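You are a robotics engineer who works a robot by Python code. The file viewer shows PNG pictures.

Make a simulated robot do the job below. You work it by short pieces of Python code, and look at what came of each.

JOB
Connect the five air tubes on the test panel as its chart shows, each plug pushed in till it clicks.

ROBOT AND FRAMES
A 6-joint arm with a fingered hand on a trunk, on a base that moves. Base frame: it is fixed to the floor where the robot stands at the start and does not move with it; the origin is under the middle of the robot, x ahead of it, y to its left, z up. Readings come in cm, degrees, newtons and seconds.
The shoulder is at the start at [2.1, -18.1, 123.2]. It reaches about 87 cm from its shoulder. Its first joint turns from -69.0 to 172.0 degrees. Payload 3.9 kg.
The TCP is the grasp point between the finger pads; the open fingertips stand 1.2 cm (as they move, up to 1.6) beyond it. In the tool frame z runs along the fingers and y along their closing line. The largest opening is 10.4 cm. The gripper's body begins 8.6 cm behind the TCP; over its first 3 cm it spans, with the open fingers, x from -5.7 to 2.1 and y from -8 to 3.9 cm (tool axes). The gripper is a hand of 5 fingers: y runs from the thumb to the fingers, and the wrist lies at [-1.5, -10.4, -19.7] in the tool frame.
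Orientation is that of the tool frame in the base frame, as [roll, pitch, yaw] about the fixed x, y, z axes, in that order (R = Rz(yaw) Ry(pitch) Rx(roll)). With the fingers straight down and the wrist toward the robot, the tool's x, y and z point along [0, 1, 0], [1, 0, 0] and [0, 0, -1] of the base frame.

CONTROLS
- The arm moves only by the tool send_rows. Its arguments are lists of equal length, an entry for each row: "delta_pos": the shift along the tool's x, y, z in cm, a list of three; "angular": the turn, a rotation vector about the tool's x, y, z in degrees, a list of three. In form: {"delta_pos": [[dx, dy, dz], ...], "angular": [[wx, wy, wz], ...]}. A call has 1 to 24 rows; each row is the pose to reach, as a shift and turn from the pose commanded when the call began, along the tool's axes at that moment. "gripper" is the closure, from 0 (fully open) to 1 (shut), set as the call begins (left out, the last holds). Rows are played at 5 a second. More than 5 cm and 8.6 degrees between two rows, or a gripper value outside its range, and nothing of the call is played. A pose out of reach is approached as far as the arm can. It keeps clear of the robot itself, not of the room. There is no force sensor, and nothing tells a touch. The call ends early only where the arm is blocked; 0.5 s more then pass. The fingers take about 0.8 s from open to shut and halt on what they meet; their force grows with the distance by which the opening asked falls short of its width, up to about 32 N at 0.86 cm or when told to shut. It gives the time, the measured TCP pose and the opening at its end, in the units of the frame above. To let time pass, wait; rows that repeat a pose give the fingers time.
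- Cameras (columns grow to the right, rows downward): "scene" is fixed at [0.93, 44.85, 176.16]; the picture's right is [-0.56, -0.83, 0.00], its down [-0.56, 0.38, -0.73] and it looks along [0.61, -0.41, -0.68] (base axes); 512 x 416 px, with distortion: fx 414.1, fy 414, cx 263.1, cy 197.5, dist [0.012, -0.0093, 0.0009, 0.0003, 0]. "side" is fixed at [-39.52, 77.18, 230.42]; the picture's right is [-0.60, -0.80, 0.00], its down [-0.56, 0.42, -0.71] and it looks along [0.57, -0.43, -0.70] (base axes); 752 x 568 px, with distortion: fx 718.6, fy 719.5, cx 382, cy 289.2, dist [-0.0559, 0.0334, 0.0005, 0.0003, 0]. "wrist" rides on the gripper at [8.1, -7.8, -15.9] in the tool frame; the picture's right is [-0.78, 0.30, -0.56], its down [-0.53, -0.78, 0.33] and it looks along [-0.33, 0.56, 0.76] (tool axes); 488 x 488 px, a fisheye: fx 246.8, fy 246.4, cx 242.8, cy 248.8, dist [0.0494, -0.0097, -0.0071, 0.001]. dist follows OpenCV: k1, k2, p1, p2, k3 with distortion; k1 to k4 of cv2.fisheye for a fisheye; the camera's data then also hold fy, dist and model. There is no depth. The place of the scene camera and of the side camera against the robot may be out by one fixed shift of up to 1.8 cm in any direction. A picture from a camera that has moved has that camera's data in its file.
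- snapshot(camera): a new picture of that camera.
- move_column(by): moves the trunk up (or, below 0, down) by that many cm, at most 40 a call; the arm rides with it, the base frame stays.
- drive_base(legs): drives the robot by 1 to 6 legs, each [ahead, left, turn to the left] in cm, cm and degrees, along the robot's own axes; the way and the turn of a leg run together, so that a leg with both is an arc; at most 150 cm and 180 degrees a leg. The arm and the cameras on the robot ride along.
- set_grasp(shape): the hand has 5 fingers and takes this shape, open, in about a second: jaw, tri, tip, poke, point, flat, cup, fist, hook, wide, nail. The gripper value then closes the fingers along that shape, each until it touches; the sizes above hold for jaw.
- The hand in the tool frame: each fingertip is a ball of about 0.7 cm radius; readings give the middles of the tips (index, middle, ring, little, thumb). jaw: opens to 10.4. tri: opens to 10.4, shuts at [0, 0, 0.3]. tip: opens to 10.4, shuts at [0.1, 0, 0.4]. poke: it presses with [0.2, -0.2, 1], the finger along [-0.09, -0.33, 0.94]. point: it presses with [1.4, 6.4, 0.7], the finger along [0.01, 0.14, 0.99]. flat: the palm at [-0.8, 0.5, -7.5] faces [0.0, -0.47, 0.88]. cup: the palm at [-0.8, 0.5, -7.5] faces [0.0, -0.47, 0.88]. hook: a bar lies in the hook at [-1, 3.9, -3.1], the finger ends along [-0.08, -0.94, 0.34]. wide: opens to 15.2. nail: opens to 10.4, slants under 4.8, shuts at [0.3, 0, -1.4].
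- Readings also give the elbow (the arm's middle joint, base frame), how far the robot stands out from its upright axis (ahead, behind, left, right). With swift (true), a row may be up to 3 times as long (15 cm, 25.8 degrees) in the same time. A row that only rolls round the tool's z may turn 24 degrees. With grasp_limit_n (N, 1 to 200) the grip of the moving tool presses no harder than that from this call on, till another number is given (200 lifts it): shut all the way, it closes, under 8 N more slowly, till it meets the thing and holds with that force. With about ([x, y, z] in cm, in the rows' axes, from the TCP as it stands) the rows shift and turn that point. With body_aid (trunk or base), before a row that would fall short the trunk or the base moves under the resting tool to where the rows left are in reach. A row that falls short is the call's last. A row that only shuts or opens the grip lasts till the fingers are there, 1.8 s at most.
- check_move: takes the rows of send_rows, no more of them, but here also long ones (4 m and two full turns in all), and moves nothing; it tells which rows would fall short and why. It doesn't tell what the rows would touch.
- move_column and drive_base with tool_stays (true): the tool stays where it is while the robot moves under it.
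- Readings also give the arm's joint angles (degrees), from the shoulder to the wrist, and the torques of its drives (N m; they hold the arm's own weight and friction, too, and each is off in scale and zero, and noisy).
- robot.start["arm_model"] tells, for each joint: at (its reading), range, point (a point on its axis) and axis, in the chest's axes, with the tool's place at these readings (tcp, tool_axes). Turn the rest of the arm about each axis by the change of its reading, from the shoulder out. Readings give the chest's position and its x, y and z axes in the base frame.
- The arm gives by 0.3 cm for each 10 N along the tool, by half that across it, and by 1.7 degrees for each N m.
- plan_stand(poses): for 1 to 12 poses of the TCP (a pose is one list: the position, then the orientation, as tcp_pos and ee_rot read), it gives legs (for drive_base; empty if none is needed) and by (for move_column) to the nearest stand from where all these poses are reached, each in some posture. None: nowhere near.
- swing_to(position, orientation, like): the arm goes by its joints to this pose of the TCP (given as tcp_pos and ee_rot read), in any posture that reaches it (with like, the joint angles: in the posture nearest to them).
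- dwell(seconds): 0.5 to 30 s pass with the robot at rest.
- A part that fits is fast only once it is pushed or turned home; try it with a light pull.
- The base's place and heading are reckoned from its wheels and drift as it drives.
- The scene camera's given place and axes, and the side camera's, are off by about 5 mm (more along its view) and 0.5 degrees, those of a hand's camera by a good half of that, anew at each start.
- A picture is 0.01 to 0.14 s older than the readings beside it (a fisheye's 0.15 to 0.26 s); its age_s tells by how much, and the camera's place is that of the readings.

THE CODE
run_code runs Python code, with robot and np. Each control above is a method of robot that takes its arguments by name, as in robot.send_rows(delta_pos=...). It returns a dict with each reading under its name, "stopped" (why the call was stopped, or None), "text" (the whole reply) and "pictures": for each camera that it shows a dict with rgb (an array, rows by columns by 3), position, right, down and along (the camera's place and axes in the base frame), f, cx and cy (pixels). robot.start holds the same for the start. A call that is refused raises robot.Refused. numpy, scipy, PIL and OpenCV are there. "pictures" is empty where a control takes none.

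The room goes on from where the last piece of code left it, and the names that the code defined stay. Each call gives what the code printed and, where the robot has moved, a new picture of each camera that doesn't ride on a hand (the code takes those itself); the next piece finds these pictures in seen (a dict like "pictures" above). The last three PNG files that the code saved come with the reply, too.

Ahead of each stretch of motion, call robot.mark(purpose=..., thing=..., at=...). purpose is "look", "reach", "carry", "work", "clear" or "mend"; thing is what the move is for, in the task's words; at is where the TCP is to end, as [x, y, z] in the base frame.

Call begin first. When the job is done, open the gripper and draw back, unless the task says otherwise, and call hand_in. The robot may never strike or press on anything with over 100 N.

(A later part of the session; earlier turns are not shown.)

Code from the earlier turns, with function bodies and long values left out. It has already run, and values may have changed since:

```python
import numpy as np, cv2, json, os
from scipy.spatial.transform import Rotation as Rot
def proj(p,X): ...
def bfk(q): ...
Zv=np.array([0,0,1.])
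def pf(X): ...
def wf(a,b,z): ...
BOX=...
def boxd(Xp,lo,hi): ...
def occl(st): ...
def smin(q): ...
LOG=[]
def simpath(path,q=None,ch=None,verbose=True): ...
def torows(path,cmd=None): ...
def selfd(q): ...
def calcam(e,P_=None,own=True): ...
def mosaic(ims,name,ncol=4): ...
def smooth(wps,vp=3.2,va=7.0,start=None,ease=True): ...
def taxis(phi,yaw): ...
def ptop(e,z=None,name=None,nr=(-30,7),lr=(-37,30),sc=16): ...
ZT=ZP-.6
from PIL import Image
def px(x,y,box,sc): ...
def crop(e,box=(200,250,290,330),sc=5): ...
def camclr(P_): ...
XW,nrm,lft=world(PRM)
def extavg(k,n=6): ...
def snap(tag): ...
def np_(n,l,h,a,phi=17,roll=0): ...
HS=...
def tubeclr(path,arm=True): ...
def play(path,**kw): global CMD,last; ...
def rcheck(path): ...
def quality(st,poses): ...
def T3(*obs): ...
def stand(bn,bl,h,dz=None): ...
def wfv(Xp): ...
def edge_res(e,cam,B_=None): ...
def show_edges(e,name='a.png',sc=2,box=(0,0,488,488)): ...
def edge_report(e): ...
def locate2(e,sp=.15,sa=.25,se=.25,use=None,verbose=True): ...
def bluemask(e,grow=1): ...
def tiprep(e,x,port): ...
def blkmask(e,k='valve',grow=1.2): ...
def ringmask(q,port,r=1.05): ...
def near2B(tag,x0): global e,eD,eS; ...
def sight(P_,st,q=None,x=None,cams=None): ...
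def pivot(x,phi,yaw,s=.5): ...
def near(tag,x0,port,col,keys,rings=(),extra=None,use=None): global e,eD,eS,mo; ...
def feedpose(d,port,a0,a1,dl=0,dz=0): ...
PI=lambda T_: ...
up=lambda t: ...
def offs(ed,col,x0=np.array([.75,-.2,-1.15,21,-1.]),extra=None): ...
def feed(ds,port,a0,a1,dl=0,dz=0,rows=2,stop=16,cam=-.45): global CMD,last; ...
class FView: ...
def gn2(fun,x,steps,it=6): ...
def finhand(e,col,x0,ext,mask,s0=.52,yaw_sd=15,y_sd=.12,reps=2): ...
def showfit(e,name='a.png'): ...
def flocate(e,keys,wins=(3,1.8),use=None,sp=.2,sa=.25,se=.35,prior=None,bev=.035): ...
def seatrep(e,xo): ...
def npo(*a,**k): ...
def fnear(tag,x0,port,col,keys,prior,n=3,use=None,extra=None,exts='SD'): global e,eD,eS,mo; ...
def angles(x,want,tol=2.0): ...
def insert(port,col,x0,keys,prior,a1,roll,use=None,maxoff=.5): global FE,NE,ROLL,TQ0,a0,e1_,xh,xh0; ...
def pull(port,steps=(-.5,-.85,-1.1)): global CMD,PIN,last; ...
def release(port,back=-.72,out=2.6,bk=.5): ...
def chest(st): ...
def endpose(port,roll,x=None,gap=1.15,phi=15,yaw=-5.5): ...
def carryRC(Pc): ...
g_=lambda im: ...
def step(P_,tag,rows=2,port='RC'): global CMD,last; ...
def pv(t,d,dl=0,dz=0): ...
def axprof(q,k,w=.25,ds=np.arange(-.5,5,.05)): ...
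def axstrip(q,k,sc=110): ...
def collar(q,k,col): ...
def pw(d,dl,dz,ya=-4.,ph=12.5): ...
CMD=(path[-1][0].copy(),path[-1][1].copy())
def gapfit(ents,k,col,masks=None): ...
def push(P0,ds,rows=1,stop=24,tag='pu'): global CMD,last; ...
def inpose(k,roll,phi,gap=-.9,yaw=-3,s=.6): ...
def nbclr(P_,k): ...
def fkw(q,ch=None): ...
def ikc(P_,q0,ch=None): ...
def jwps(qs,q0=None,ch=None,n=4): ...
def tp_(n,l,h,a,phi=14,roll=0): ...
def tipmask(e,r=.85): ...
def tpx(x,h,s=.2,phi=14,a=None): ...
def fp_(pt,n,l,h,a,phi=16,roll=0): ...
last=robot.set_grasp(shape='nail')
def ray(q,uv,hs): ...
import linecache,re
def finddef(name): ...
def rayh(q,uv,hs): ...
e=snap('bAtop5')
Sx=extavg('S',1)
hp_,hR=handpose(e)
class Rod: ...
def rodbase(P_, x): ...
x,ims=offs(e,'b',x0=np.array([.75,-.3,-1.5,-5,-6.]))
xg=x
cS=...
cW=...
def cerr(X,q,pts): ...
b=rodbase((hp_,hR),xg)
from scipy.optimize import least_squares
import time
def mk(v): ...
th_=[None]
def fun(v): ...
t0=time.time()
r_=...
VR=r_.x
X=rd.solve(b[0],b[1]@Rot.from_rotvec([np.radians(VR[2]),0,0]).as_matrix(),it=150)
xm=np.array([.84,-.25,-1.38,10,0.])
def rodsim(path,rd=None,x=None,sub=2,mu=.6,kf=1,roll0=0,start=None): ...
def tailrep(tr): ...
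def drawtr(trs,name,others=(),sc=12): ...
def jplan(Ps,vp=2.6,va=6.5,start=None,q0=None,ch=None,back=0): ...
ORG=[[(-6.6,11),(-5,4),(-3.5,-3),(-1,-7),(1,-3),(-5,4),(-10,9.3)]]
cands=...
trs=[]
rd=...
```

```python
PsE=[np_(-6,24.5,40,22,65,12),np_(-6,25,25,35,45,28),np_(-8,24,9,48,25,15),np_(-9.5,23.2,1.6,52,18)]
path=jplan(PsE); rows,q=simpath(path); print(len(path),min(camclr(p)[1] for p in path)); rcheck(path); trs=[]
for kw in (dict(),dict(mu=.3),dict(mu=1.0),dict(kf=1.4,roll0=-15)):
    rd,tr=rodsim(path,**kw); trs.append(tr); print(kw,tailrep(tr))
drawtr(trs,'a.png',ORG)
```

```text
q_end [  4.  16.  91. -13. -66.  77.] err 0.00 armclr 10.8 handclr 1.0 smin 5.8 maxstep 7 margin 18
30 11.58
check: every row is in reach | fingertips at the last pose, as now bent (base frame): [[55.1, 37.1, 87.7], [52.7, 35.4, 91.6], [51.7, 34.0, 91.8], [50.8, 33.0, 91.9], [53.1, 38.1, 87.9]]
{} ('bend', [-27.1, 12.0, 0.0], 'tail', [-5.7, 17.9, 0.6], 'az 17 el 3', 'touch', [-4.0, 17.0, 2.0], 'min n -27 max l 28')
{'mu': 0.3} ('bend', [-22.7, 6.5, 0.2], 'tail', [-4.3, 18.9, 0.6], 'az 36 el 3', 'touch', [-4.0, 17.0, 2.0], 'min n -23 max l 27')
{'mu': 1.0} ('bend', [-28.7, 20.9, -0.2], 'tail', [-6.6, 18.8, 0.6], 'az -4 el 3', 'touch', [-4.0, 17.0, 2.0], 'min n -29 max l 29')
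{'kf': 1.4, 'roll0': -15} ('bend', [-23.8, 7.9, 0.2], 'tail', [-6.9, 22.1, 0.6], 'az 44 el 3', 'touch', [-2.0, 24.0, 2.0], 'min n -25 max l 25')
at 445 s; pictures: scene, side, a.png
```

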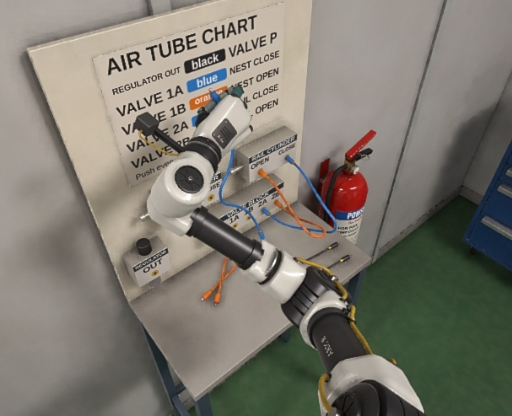

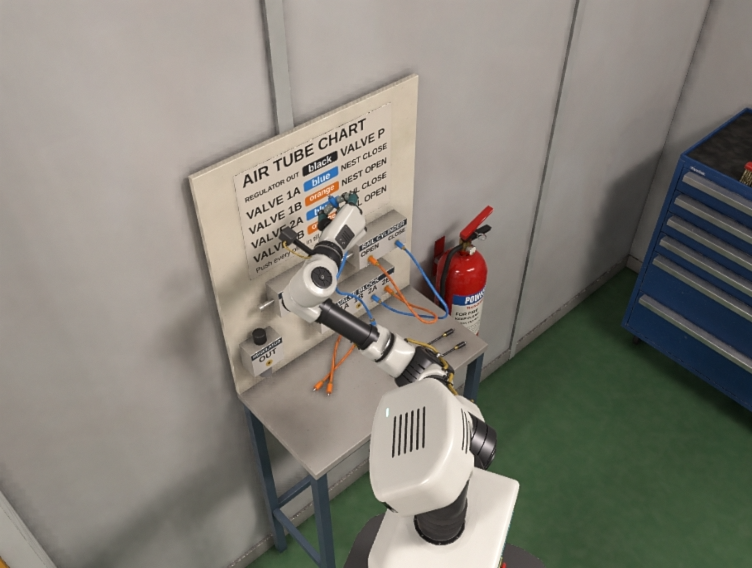

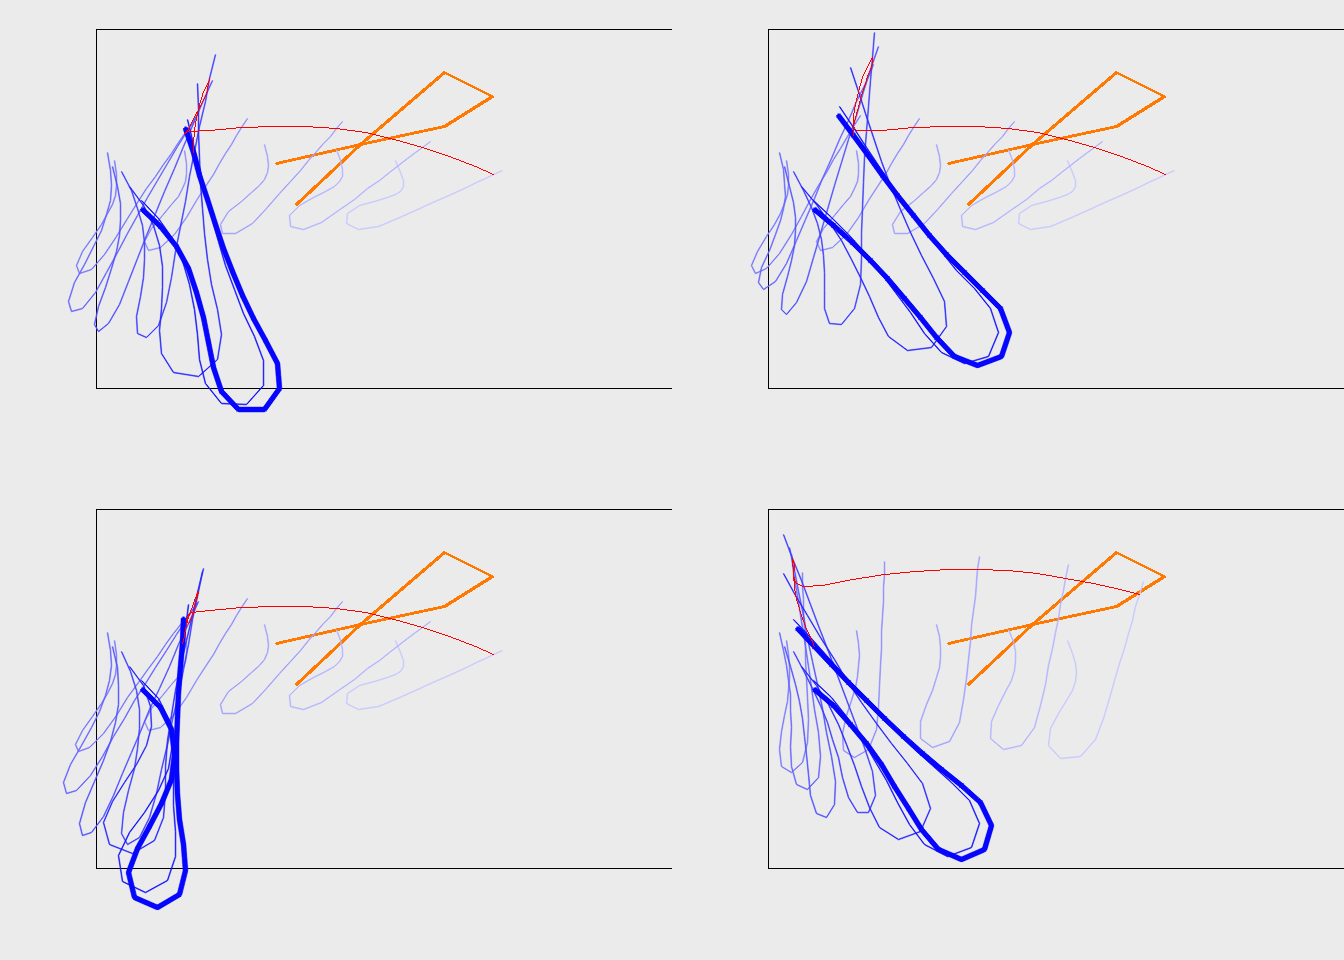

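```python
Ps1=[np_(-6,23.5,41,22,65,12),np_(-6,24,24,33,44,26)]
path=jplan(Ps1,vp=2.3,va=6); rows,q=simpath(path); assert rows[:,9].min()>3 and rows[:,11].min()>2 and min(camclr(p)[1] for p in path)>2
robot.mark(purpose='carry',thing='blue tube, laid aside on the free left part of the bench',at=[float(v) for v in PsE[-1][0]])
rd,tr=rodsim(path); print(tailrep(tr)); play(path)
e=snap('bAlay1'); Sx=extavg('S',1); Dx=extavg('D',1)
Image.fromarray(g_(cv2.resize(e['rgb'],None,fx=2,fy=2,interpolation=cv2.INTER_CUBIC))).save('a.png')
Image.fromarray(crop(Sx,(90,170,330,410),4)).save('b.png')
```

```text
q_end [ 13.  37. 116.  21. -91. 119.] err 0.00 armclr 15.4 handclr 4.5 smin 5.7 maxstep 5 margin 16
('bend', [-21.0, 23.8, 8.0], 'tail', [-0.6, 17.9, 0.6], 'az -13 el -12', 'touch', [-4.0, 19.0, 2.0], 'min n -21 max l 26')
t 451.8 stop None tcp [ 57.9   39.45 108.98] err(n,l,z) [ 0.02 -0.07  0.02] rot err [ 0.04  0.05 -0.  ] gap 0.62 tips [0.47, 0.81, -1.35] [0.27, -1.41, -1.45]
   q [13.7, 37.3, 0.0, 116.1, 21.0, -91.8, 118.7] tq [11.09, 9.11, 0.66, 4.84, -1.15, 0.47, 0.04]
at 452 s; pictures: scene, side, a.png, b.png
```

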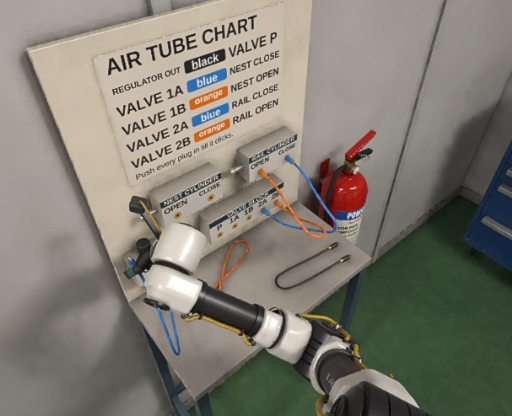

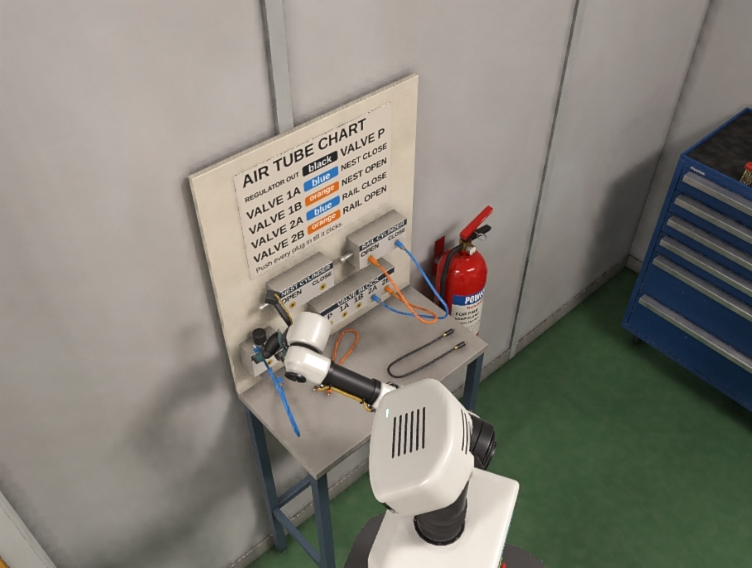

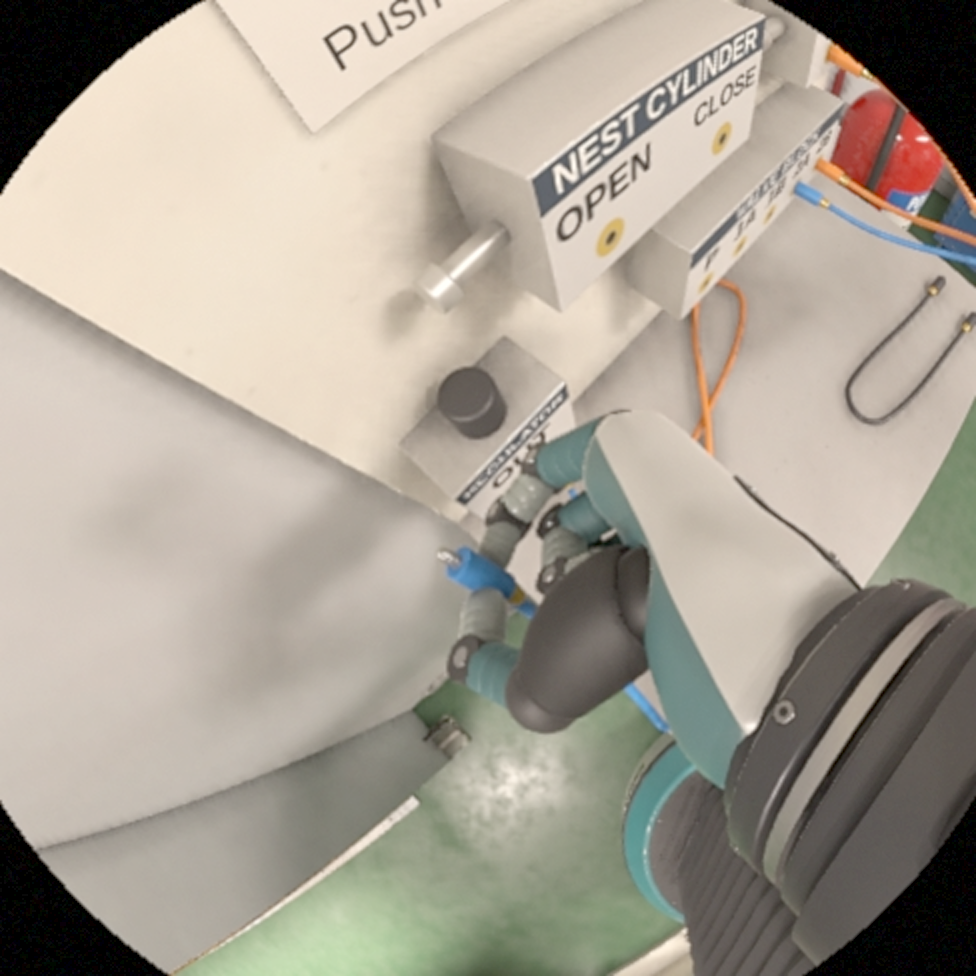

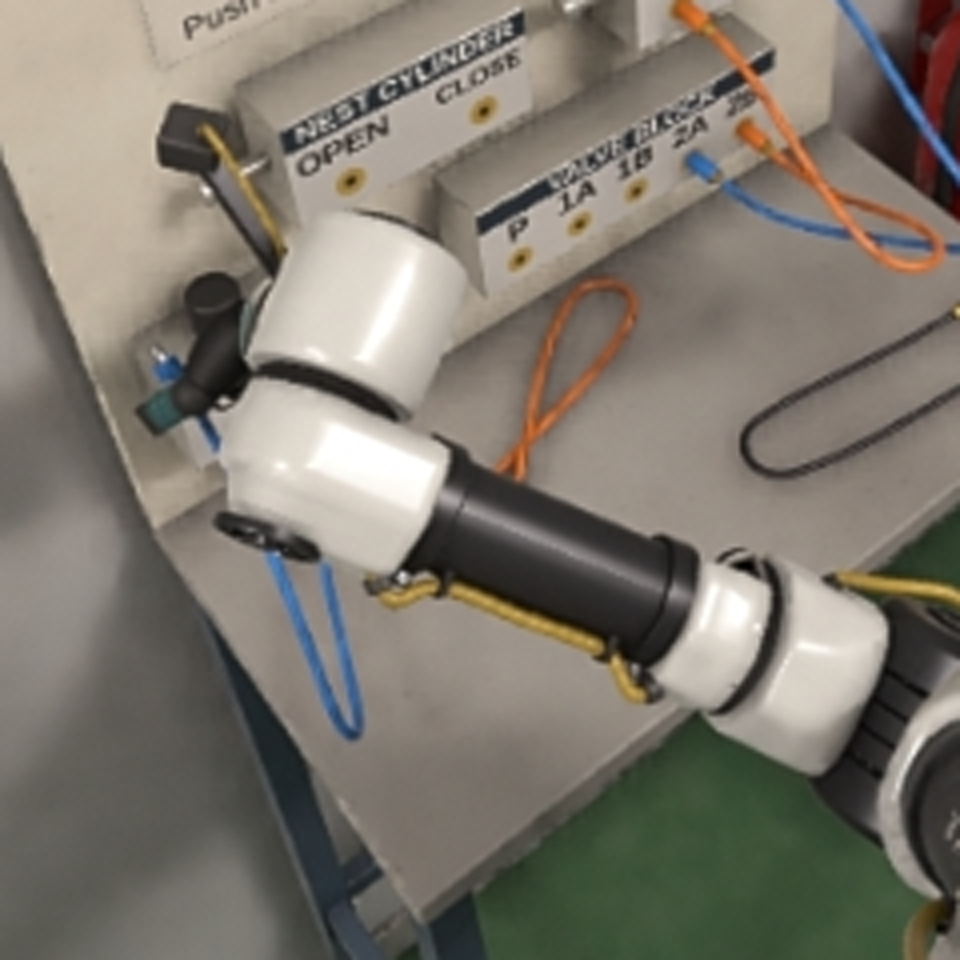

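```python
import copy
print(rayh(e,(286,246),(.6,)))
rd0=copy.deepcopy(rd); best=None; trs=[]
for fin in ((-9.5,23.2,52),(-8.5,23,60),(-10,22.8,68)):
    Ps2=[np_(fin[0]+1,23.5,9,fin[2]-2,25,12),np_(fin[0],fin[1],2.5,fin[2],18),np_(fin[0],fin[1],.85,fin[2],18)]
    path=jplan(Ps2,vp=2.2,va=6); rows,q=simpath(path); r2,tr=rodsim(path,rd=copy.deepcopy(rd0)); print(fin,tailrep(tr)); trs.append(tr)
drawtr(trs,'a.png',ORG)
```

```text
[[-0.8, 17.1, 0.6]]
q_end [  4.  15.  90. -14. -64.  77.] err 0.00 armclr 10.1 handclr 0.2 smin 5.9 maxstep 6 margin 24
(-9.5, 23.2, 52) ('bend', [-26.5, 10.8, 0.2], 'tail', [-5.7, 18.4, 0.6], 'az 21 el 3', 'touch', [-1.0, 18.0, 1.0], 'min n -27 max l 24')
q_end [  4.  19.  89.  -6. -60.  69.] err 0.00 armclr 10.3 handclr 0.2 smin 5.9 maxstep 6 margin 24
(-8.5, 23, 60) ('bend', [-24.9, 9.9, 0.2], 'tail', [-4.3, 18.1, 0.6], 'az 23 el 3', 'touch', [-1.0, 18.0, 1.0], 'min n -25 max l 24')
q_end [ -0.  22.  94.   1. -58.  62.] err 0.00 armclr 10.7 handclr 0.2 smin 5.8 maxstep 6 margin 24
(-10, 22.8, 68) ('bend', [-24.7, 7.8, 0.2], 'tail', [-5.0, 17.9, 0.6], 'az 29 el 3', 'touch', [-1.0, 18.0, 1.0], 'min n -25 max l 24')
at 452 s; pictures: a.png
```

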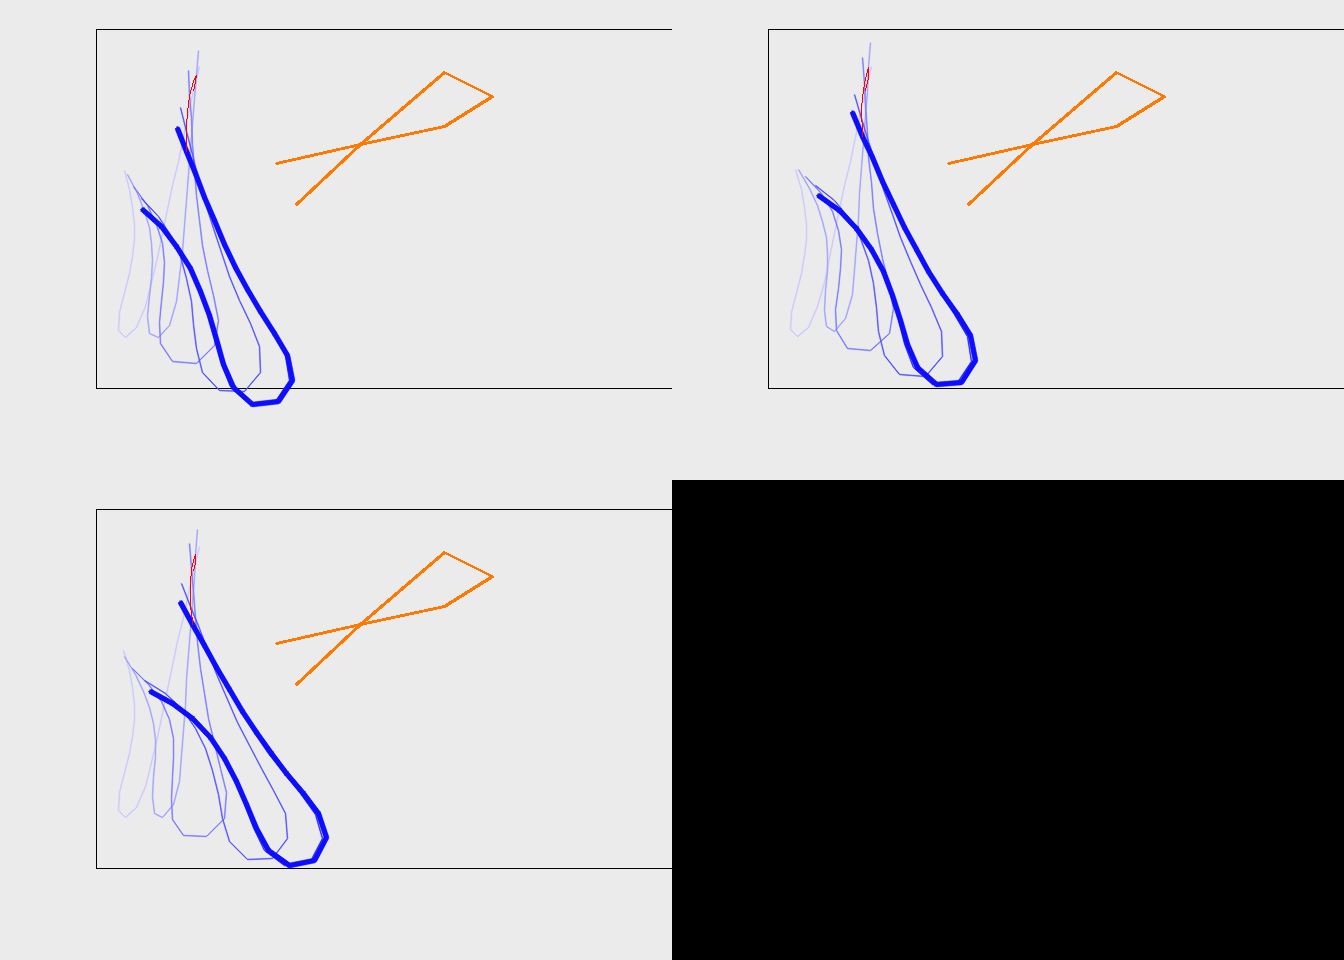

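```python
fin=(-11.5,22.8,70)
Ps2=[np_(fin[0]+2,23.5,9,fin[2]-6,25,12),np_(fin[0],fin[1],2.6,fin[2],18),np_(fin[0],fin[1],.9,fin[2],18)]
path=jplan(Ps2,vp=2.2,va=6); rows,q=simpath(path); assert rows[:,9].min()>3 and rows[:,8].min()>0
play(path); P_=CMD
robot.mark(purpose='clear',thing='blue tube laid aside',at=[float(v) for v in P_[0]+[0,0,4]])
play([P_],gripper=.72,grasp_limit_n=200); play(smooth([(P_[0]+[0,0,4],P_[1])],1.5,6,ease=False))
e=snap('bAlaid'); Sx=extavg('S',3)
Image.fromarray(g_(cv2.resize(e['rgb'],None,fx=2,fy=2,interpolation=cv2.INTER_CUBIC))).save('a.png'); ptop(Sx,name='b.png',nr=(-28,5),lr=(-14,28),sc=24,z=ZT+.6)
```

```text
q_end [ -3.  23.  97.   2. -57.  61.] err 0.00 armclr 10.8 handclr 0.3 smin 5.8 maxstep 6 margin 24
t 457.4 stop None tcp [52.3  36.91 85.66] err(n,l,z) [ 0.01 -0.08  0.16] rot err [ 0.1  -0.02  0.01] gap 0.54 tips [0.47, 0.81, -1.35] [0.46, -1.4, -1.51]
   q [-3.5, 22.6, 0.0, 97.4, 1.7, -57.7, 61.4] tq [7.97, 6.17, 0.74, 6.34, -1.2, 0.56, 0.05]
t 458.7 stop None tcp [52.24 36.95 85.61] err(n,l,z) [-0.05 -0.04  0.11] rot err [ 0.19 -0.05  0.01] gap 3.03 tips [0.24, 2.22, -1.42] [0.23, -2.32, -1.5]
   q [-3.4, 22.5, 0.0, 97.3, 1.7, -57.6, 61.4] tq [7.2, 7.5, 1.08, 6.73, -1.17, 0.54, 0.03]
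t 459.7 stop None tcp [52.26 37.02 89.77] err(n,l,z) [-0.02  0.03  0.27] rot err [ 0.17 -0.14 -0.02] gap 3.0 tips [0.24, 2.22, -1.42] [0.21, -2.2, -1.56]
   q [-3.4, 25.5, 0.0, 104.2, 4.1, -64.4, 62.4] tq [7.76, 7.3, 1.09, 6.74, -1.11, 0.49, 0.07]
at 460 s; pictures: scene, side, a.png, b.png
```

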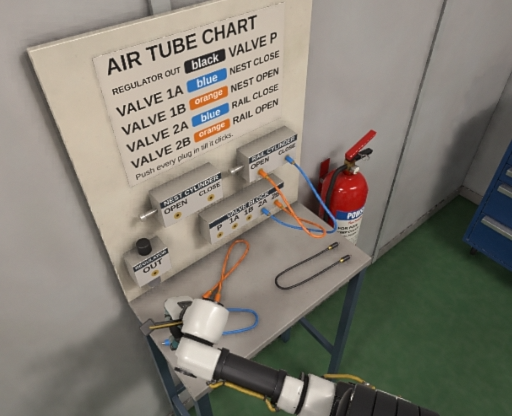

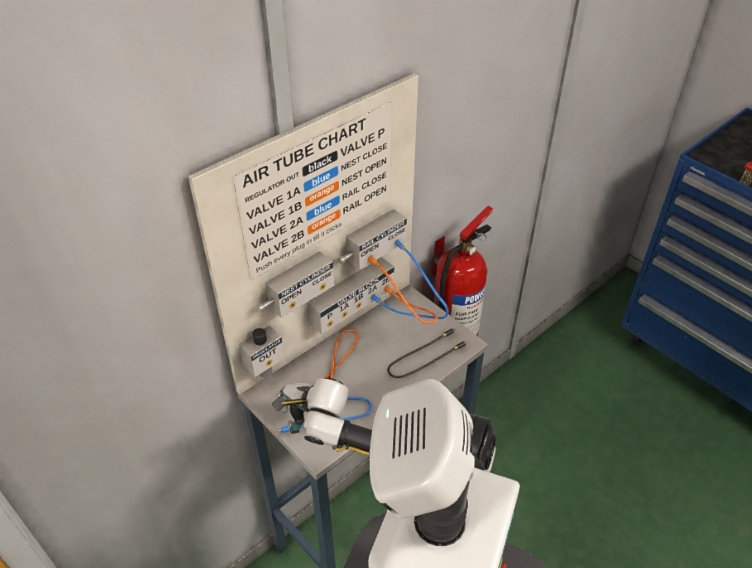

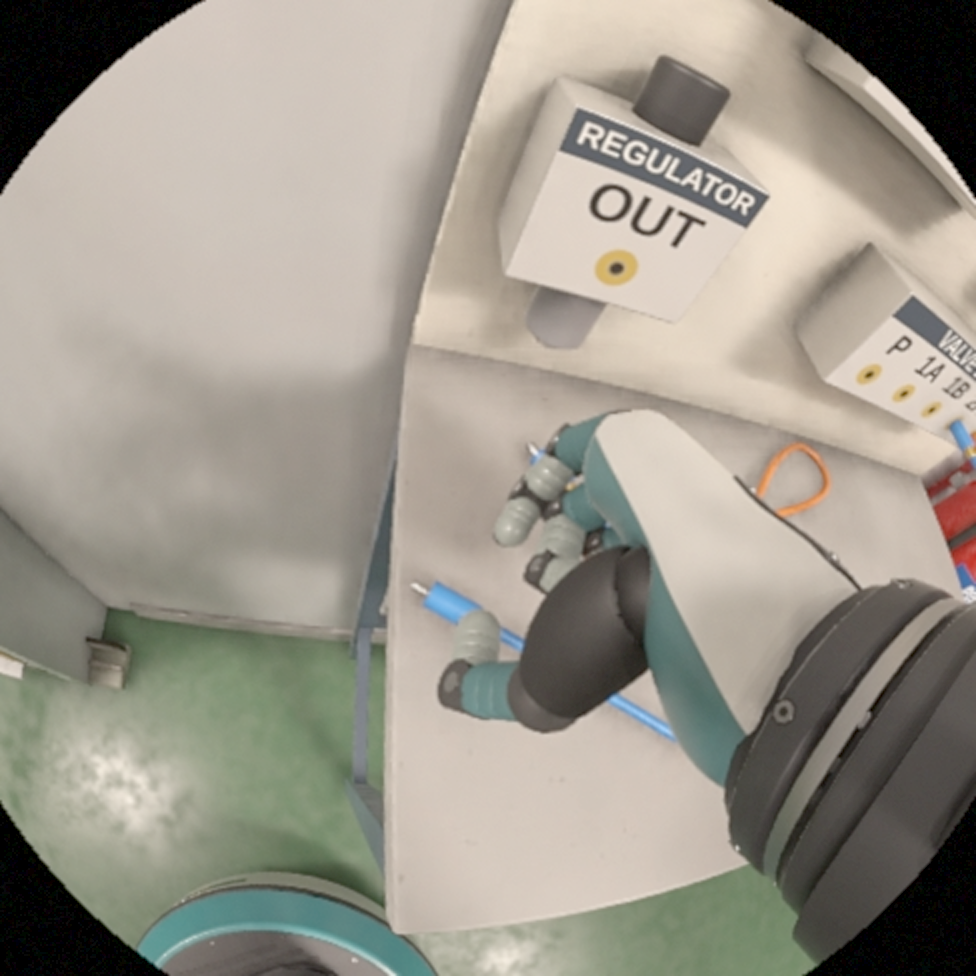

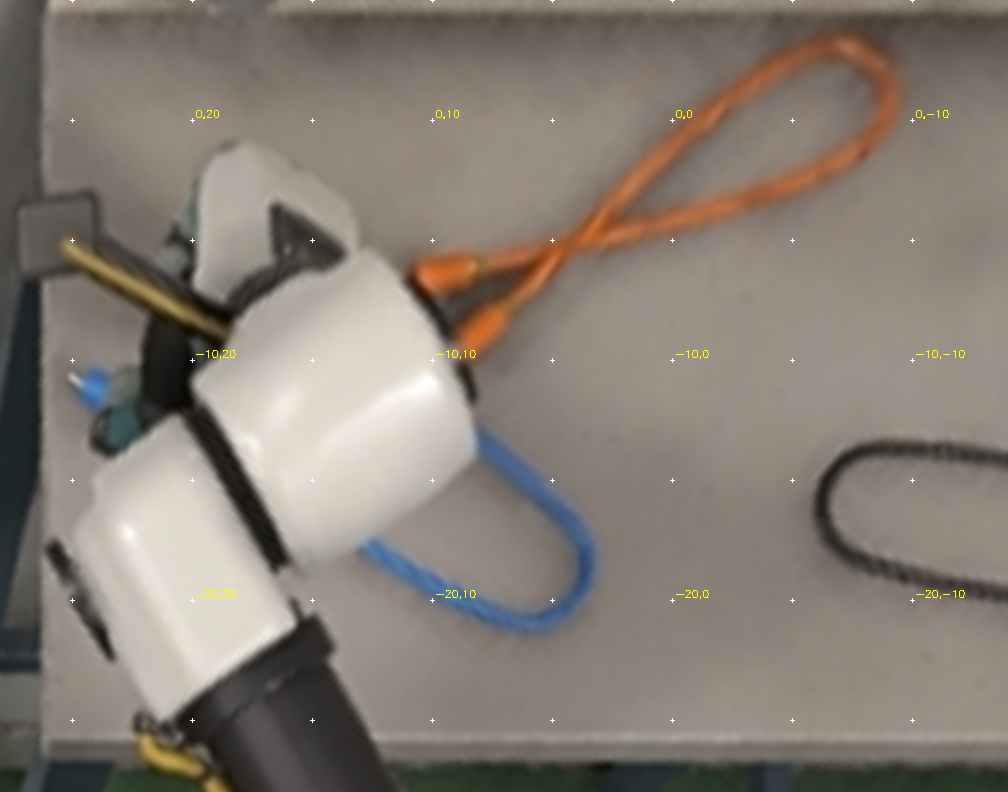

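```python
qc=np.array(last['joint angles'])
def rep_(P_,q0,ch=None):
    q,er=ikc(P_,q0,ch); return q.round(0).tolist(),round(float(er),2),round(float(smin(q[None])[0]),1),round(float(selfd(q)[0]),1),float(camclr(P_)[1])
for nm,P_ in (('X2',np_(-8.6,7.65,.6,132,18)),('X2 120',np_(-8.6,7.65,.6,120,18)),('X1',np_(-6.3,9.1,.6,100,18)),('sweep',fp_([.05,4.54,.41],-8.3,9.7,.85,105,15,12))): print(nm,rep_(P_,qc))
for s_ in ((-74,30,50),(-74,36,50),(-72,33,55),(-76,24,60),(-72,40,45)):
    st=stand(*s_); ch=chest(st); print(s_,occl(st),quality(st,[np_(-8.6,7.65,.6,132,18),inpose('1B',-45,17),inpose('1A',-39,17),inpose('P',-30,19),np_(-3.5,19,.6,40,18)])[0].round(0),rep_(np_(-8.6,7.65,.6,132,18),qc,ch),rep_(np_(-8,7,15,100,30),qc,ch))
```

```text
X2 ([20.0, 49.0, 0.0, 49.0, 86.0, -69.0, -50.0], 0.0, 3.4, 6.3, 15.04)
X2 120 ([8.0, 52.0, 0.0, 63.0, 87.0, -56.0, -32.0], 0.0, 4.8, 6.5, 15.67)
X1 ([2.0, 49.0, 0.0, 73.0, 67.0, -43.0, 2.0], 0.0, 5.2, 5.3, 13.76)
sweep ([-9.0, 59.0, 0.0, 88.0, 69.0, -53.0, 13.0], 0.0, 5.5, 5.6, 15.73)
(-74, 30, 50) [0, 2] [15. 15. 13. 17. 35.] ([-67.0, 96.0, 0.0, 76.0, 50.0, 34.0, 58.0], 8.48, 2.1, 9.1, 15.04) ([-57.0, 80.0, 0.0, 68.0, -21.0, 19.0, 152.0], 17.49, 0.2, 16.1, 14.02)
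(-74, 36, 50) [0, 2] [ 7. 11. 13. 17. 35.] ([-67.0, 108.0, 0.0, 65.0, 77.0, 54.0, 51.0], 32.65, 3.2, 7.5, 15.04) ([-64.0, 83.0, 0.0, 67.0, 8.0, 23.0, 130.0], 15.26, 0.4, 15.2, 14.02)
(-72, 33, 55) [0, 3] [13. 18. 13. 16. 33.] ([-67.0, 86.0, 0.0, 71.0, 43.0, 35.0, 62.0], 6.97, 0.6, 9.4, 15.04) ([-38.0, 94.0, 0.0, 59.0, -147.0, -44.0, -75.0], 24.26, 0.5, 10.2, 14.02)
(-76, 24, 60) [0, 0] [14. 15. 13. 17. 35.] ([-67.0, 92.0, 0.0, 73.0, 54.0, 32.0, 62.0], 8.87, 1.4, 9.5, 15.04) ([-67.0, 83.0, 0.0, 76.0, 21.0, 10.0, 127.0], 17.44, 0.6, 15.0, 14.02)
(-72, 40, 45) [0, 3] [ 0. 11. 13. 17. 35.] ([-67.0, 94.0, 0.0, 64.0, 41.0, 48.0, 66.0], 13.04, 1.8, 9.0, 15.04) ([-63.0, 85.0, 0.0, 67.0, 18.0, 28.0, 116.0], 10.95, 0.8, 14.3, 14.02)
at 460 s; pictures: none, as the robot has not moved
```

```python
def lcheck(Ps): 
    t=robot.check_move(**torows(Ps))['text']; print(t.split('\n')[0][:330]); return t
X2p=np_(-8.6,7.65,.9,132,18)
lcheck(smooth([np_(-9,14,5,90,18),np_(-8.6,8,4,115,18),X2p],6,15,ease=False))
lcheck(smooth([np_(-9,14,5,90,18),np_(-6.3,9.1,.9,100,18)],6,15,ease=False))
lcheck(smooth([np_(-9,14,5,90,18),fp_([.05,4.54,.41],-8.3,9.7,.95,105,15,12)],6,15,ease=False))
for s_ in ((-69.5,37,33),(-74,30,50),(-72,33,55),(-76,24,60),(-70,28,55),(-66,30,50),(-66,24,45)):
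    st=stand(*s_); sc,q=quality(st,[X2p,np_(-8,7,14,105,25),np_(-7,7,24,60,35),inpose('1B',-45,17),np_(-6.3,9.1,.9,100,18)]); print(s_,sc.round(0),q.round(0).astype(int).tolist(),selfd(q).round(1))
```

```text
every row is in reach
every row is in reach
every row is in reach
(-69.5, 37, 33) [ 14.   7. -50.  15.  21.] [[19, 49, 0, 50, 86, -69, -49], [-21, 85, 0, 86, 117, -31, -5], [7, 58, 0, 125, 67, -73, 67], [31, 32, 0, 27, -61, -73, 128], [2, 49, 0, 74, 67, -43, 3]] [ 6.3  5.4 10.  15.   5.3]
(-74, 30, 50) [ 15. -50. -50.  15.  11.] [[-7, 64, 0, 57, 114, -51, -46], [-28, 92, 0, 72, 165, -16, -41], [-2, 61, 0, 137, 66, -92, 99], [19, 42, 0, 32, -43, -82, 129], [-24, 64, 0, 78, 71, -21, 27]] [ 7.5  7.7 13.  15.1  6.4]
(-72, 33, 55) [ 13. -50. -50.  18. -50.] [[-30, 74, 0, 54, 148, -45, -63], [-58, 73, 0, 69, 1, 21, 125], [-9, 60, 0, 145, 71, -110, 116], [-2, 50, 0, 47, -24, -88, 132], [-50, 70, 0, 72, 17, 9, 95]] [ 9.1 14.8 14.3 15.3 12.7]
(-76, 24, 60) [ 14. -50. -50.  15.   5.] [[-25, 72, 0, 59, 137, -39, -50], [-60, 78, 0, 67, -14, 16, 148], [-9, 55, 0, 145, 64, -116, 137], [11, 46, 0, 36, -32, -89, 130], [-41, 69, 0, 78, 43, -7, 69]] [ 8.3 16.  15.5 15.2 10.3]
(-70, 28, 55) [  5. -50. -50.  17. -50.] [[-41, 80, 0, 68, 159, -32, -64], [-67, 84, 0, 81, 37, 14, 94], [-14, 48, 0, 144, 57, -116, 136], [-5, 47, 0, 58, -25, -98, 131], [-52, 71, 0, 82, 12, -3, 100]] [ 9.8 12.6 15.4 15.2 13.1]
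(-66, 30, 50) [  1. -50. -50.  15. -50.] [[-44, 83, 0, 75, 163, -29, -67], [-55, 103, 0, 71, -117, -33, -108], [-22, 49, 0, 145, 53, -116, 130], [-8, 46, 0, 66, -28, -100, 130], [-53, 71, 0, 87, 8, -4, 101]] [10.2 13.7 15.1 15.1 13.1]
(-66, 24, 45) [ 17. -50. -50.  16.  19.] [[-23, 66, 0, 89, 98, -33, -19], [-41, 103, 0, 88, 178, -11, -41], [-25, 86, 0, 145, 58, -59, 114], [8, 34, 0, 62, -46, -99, 121], [-25, 54, 0, 97, 36, -30, 52]] [ 6.   7.7 14.1 14.6  8.6]
at 460 s; pictures: scene, side
```

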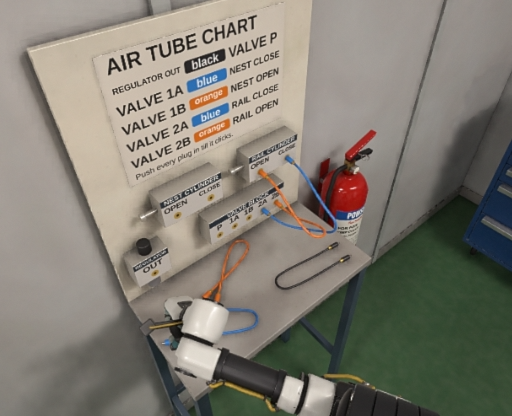

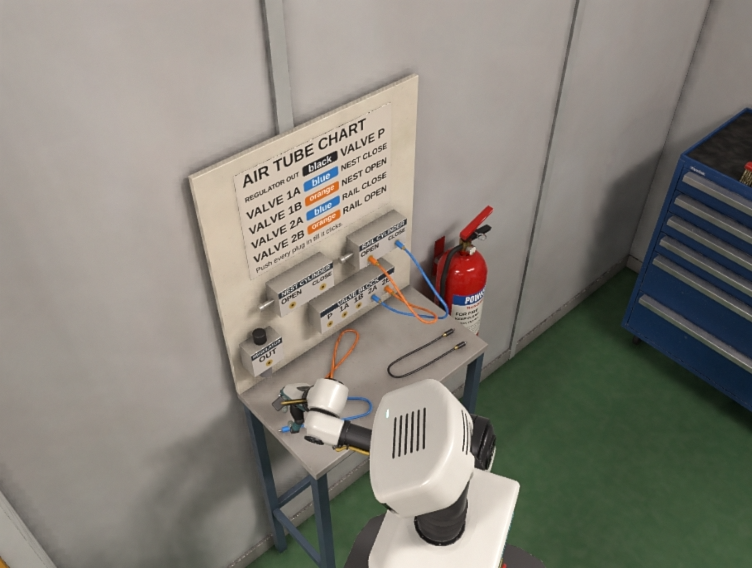

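```python
print([s for k,s in finddef('armpts')][-1]); print([s for k,s in finddef('solve_all')][-1]); print([k for k,s in finddef('selfd')])
for q in (qc,[2,49,0,73,67,-43,2],[20,49,0,49,86,-69,-50],[8,52,0,63,87,-56,-32]):
    p,R_,P,Ax=bfk(np.array(q,float)[None]); cam=p[0]+R_[0]@HS[0,:3]; Wc=p[0]+R_[0]@np.array([-1.5,-10.4,-19.7]); a=Ax[0,4]
    print(np.round(q),'wrist along forearm',((Wc-P[0,4])@a).round(1),'off axis',np.linalg.norm(np.cross(Wc-P[0,4],a)).round(1),'cam along',((cam-P[0,4])@a).round(1),'off',np.linalg.norm(np.cross(cam-P[0,4],a)).round(1),'axis7 in tool',(R_[0].T@Ax[0,6]).round(2),'bend',np.degrees(np.arccos(abs(a@Ax[0,6]))).round(0),'cam-wrist',np.linalg.norm(cam-Wc).round(1),'pt7 in tool',(R_[0].T@(P[0,6]-p[0])).round(1),'pt6',(R_[0].T@(P[0,5]-p[0])).round(1))
print([(q['tag'],round(float(selfd(q['q'])[0]),1)) for q in LOG if 'q' in q and selfd(q['q'])[0]<9.5][:20])
k=[k for k,s in finddef('selfd')][0]; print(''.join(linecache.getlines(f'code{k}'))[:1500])
```

```text
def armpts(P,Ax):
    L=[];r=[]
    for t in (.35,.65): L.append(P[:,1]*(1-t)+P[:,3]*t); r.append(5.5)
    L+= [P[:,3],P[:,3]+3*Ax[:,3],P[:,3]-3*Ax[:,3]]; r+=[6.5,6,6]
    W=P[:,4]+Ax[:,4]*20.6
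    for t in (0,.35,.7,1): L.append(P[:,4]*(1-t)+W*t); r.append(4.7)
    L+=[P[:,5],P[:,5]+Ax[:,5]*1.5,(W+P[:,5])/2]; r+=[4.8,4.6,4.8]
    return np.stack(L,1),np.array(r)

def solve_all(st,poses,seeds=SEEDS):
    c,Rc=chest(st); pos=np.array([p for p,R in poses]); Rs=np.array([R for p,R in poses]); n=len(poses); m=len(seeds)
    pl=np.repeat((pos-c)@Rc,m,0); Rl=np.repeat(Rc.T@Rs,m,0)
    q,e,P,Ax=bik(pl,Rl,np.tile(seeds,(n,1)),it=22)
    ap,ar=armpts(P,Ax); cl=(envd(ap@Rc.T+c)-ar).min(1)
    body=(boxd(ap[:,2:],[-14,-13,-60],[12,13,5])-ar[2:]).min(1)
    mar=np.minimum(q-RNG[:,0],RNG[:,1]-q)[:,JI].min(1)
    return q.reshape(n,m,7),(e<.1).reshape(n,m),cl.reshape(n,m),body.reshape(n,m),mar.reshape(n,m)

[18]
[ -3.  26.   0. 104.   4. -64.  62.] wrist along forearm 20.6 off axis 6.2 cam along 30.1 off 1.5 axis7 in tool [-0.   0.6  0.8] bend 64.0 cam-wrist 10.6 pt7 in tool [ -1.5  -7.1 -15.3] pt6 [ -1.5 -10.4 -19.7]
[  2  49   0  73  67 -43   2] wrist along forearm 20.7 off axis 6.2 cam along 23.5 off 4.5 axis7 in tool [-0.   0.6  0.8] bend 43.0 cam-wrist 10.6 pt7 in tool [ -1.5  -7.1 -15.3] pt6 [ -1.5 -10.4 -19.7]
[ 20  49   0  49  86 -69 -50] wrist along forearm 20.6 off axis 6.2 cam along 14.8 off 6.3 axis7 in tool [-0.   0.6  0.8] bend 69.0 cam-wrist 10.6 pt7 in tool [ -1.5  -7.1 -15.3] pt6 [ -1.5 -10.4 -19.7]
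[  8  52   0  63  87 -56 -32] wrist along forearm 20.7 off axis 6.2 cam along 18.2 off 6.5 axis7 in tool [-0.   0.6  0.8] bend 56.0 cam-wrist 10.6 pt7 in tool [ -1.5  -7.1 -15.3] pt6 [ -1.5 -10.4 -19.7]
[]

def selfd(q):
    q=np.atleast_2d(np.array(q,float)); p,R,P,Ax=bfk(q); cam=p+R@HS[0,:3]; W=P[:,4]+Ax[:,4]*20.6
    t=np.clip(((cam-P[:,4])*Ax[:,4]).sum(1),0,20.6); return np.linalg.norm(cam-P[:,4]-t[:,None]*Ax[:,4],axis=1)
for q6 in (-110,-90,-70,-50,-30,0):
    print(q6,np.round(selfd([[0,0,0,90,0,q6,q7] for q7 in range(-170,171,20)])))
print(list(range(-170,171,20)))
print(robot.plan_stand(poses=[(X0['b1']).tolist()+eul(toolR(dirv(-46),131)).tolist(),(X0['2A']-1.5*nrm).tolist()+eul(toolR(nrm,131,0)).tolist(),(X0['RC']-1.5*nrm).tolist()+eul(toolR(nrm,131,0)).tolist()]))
at 460 s; pictures: none, as the robot has not moved
```

```python
for az in (70,75,80,85,90): print(az,rep_(np_(-9,8.8,.6,az,18),qc))
IX=np.array([.05,4.54,.41]); dv=np.array([.03,-.1,0.])
H0=fp_(IX,-2.0,-4.0,3.2,25,28,13); H1=fp_(IX,-1.9,-4.0,.88,25,28,13); H2=fp_(IX,-6.5,-5.3,.88,32,24,13); H3=fp_(IX,-10.5,-4.8,.88,40,20,13); H4=fp_(IX,-12.6,-3.8,.88,45,18,13)
UP=np.array([[.05,4.54,.41,.7],[.2,5.8,-1.6,.85],[.4,5.9,-4.2,1.0],[.7,3.6,-8,1.5],[0,-4.6,.27,.7],[0,-5.9,-2,1.0],[0,-5.2,-4.8,1.2]])
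def upclr(P_):
    X=pf(P_[0]+UP[:,:3]@P_[1].T); return min((round(float((boxd(X,*b)-UP[:,3]).min()),1),k) for k,b in BOX.items() if k!='table'),(X[:,2]-ZT-UP[:,3]).round(1)
for P_ in (H0,H1,H2,H4): print(rep_(P_,qc),upclr(P_),tubeclr([P_],arm=False))
pathH=smooth([np_(-9,10,6.5,48,22,6),H0],3,7)+[H0]; rows,q=simpath(pathH); print(len(pathH),[upclr(p)[1].min() for p in pathH])
```

```text
70 ([-11.0, 45.0, 0.0, 88.0, 22.0, -41.0, 64.0], 0.0, 6.8, 9.8, 14.02)
75 ([-12.0, 46.0, 0.0, 88.0, 28.0, -39.0, 57.0], 0.0, 6.3, 9.1, 14.57)
80 ([-11.0, 48.0, 0.0, 87.0, 35.0, -37.0, 48.0], 0.0, 5.8, 8.3, 15.03)
85 ([-11.0, 49.0, 0.0, 86.0, 43.0, -36.0, 39.0], 0.0, 5.4, 7.4, 15.43)
90 ([-10.0, 51.0, 0.0, 85.0, 51.0, -36.0, 29.0], 0.0, 5.1, 6.6, 15.78)
([-5.0, 53.0, 0.0, 81.0, 26.0, -57.0, 108.0], 0.0, 6.9, 13.7, 4.05) ((2.5, 'valve'), array([2.5, 3.9, 6. , 9.4, 4.7, 6.6, 8.7])) {'o1': (11.5, 0, 2), 'b1': (7.4, 0, 7)}
([-2.0, 49.0, 0.0, 77.0, 23.0, -55.0, 105.0], 0.0, 7.5, 13.5, 4.21) ((3.1, 'valve'), array([0.2, 1.5, 3.7, 7.1, 2.3, 4.3, 6.3])) {'o1': (12.0, 0, 7), 'b1': (7.9, 0, 7)}
([-20.0, 61.0, 0.0, 87.0, 32.0, -48.0, 109.0], 0.0, 5.5, 13.8, 8.47) ((6.8, 'valve'), array([0.2, 1.6, 3.8, 7.3, 2.3, 4.4, 6.5])) {'o1': (10.4, 0, 2), 'b1': (7.0, 0, 7)}
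([-47.0, 81.0, 0.0, 103.0, 39.0, -30.0, 114.0], 8.3, 0.4, 14.1, 14.82) ((11.4, 'valve'), array([0.2, 1.6, 3.9, 7.6, 2.3, 4.4, 6.7])) {'o1': (11.1, 0, 4), 'b1': (9.6, 0, 7)}
q_end [ -5.  53.  81.  26. -57. 108.] err 0.00 armclr 11.1 handclr 2.6 smin 6.9 maxstep 7 margin 41
12 [np.float64(2.4), np.float64(2.6), np.float64(2.8), np.float64(3.1), np.float64(3.3), np.float64(3.4), np.float64(3.2), np.float64(3.0), np.float64(2.7), np.float64(2.6), np.float64(2.5), np.float64(2.5)]
at 460 s; pictures: none, as the robot has not moved
```

```python
qh=[-2,49,0,77,23,-55,105]
for az in (0,15,30,60):
    print(az,[(t,rep_(fp_(IX,-12.6,-3.8,.88,az,t,12),qh)[:3]) for t in (2,10,18)])
```

```text
0 [(2, ([4.0, 44.0, 0.0, 83.0, 20.0, -96.0, 112.0], 0.0, 6.4)), (10, ([-4.0, 47.0, 0.0, 89.0, 21.0, -90.0, 122.0], 0.0, 6.3)), (18, ([-11.0, 49.0, 0.0, 94.0, 18.0, -83.0, 132.0], 0.0, 6.2))]
15 [(2, ([-5.0, 49.0, 0.0, 90.0, 25.0, -89.0, 104.0], 0.0, 5.9)), (10, ([-14.0, 54.0, 0.0, 95.0, 26.0, -79.0, 116.0], 0.0, 5.4)), (18, ([-23.0, 58.0, 0.0, 99.0, 24.0, -69.0, 128.0], 0.0, 4.9))]
30 [(2, ([-15.0, 57.0, 0.0, 95.0, 30.0, -78.0, 97.0], 0.0, 5.0)), (10, ([-26.0, 64.0, 0.0, 99.0, 32.0, -64.0, 112.0], 0.0, 3.8)), (18, ([-40.0, 73.0, 0.0, 100.0, 28.0, -49.0, 131.0], 0.0, 2.0))]
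60 [(2, ([-42.0, 80.0, 0.0, 98.0, 40.0, -43.0, 91.0], 0.34, 0.7)), (10, ([-48.0, 81.0, 0.0, 103.0, 56.0, -35.0, 84.0], 11.12, 0.8)), (18, ([-56.0, 90.0, 0.0, 71.0, -77.0, 9.0, -134.0], 3.55, 0.3))]
at 460 s; pictures: none, as the robot has not moved
```

```python
H0=fp_(IX,-2.1,-4.0,3.2,22,27,13); H1=fp_(IX,-1.9,-4.0,.88,22,27,13); H2=fp_(IX,-6.5,-5.3,.88,20,20,13); H3=fp_(IX,-10.3,-4.8,.88,17,14,13); H4=fp_(IX,-12.4,-3.7,.88,15,11,13); H5=fp_(IX,-12.0,-3.3,3.6,17,12,13)
pathH=smooth([np_(-9,10,6.5,45,22,6),H0],3,7)+smooth([H1],1.2,6,start=H0,ease=False)
drag=smooth([H2,H3,H4],1.3,5,start=H1,ease=False)+[H4]+smooth([H5],1.5,6,start=H4,ease=False)
rows,q=simpath(pathH+drag); assert rows[:,9].min()>3 and rows[:,6].max()<.3 and min(camclr(p)[1] for p in pathH+drag)>2
robot.mark(purpose='reach',thing='bend of the second orange tube',at=[float(v) for v in H1[0]]); play(pathH,gripper=.27); print(last['fingertips'])
robot.mark(purpose='work',thing='second orange tube, swung so that its plugs point at the panel',at=[float(v) for v in H4[0]]); play(drag)
e=snap('hook'); Sx=extavg('S',3)
Image.fromarray(g_(cv2.resize(e['rgb'],None,fx=2,fy=2,interpolation=cv2.INTER_CUBIC))).save('a.png'); ptop(Sx,name='b.png',nr=(-28,5),lr=(-14,28),sc=24,z=ZT+.6); ptop(e,name='c.png',nr=(-28,5),lr=(-14,28),sc=24,z=ZT+.6)
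```

```text
q_end [-20.  63. 100.  33. -75. 122.] err 0.00 armclr 10.5 handclr 2.7 smin 3.6 maxstep 7 margin 37
t 462.9 stop None tcp [62.28 14.98 88.38] err(n,l,z) [-0.03 -0.01  0.02] rot err [ 0.13  0.11 -0.17] gap 7.37 tips [-0.01, 4.46, 0.41] [-0.02, -4.54, 0.27]
   q [-0.7, 48.1, 0.0, 77.6, 21.1, -58.7, 107.6] tq [6.95, 14.64, 0.81, 4.92, -1.31, 0.17, 0.15]
[[-0.01, 4.46, 0.41], [-0.95, -0.38, -4.75], [-2.51, -0.79, -5.65], [-3.65, -0.8, -6.22], [-0.02, -4.54, 0.27]]
t 465.8 stop None tcp [52.66 14.77 91.29] err(n,l,z) [ 0.04 -0.08  0.18] rot err [-0.04 -0.13 -0.47] gap 7.37 tips [-0.01, 4.46, 0.41] [-0.02, -4.54, 0.27]
   q [-21.2, 64.7, 0.0, 101.5, 33.7, -75.3, 123.8] tq [4.71, 14.45, 0.76, 2.55, -1.28, -0.21, 0.12]
at 466 s; pictures: scene, side, a.png, b.png, c.png
```

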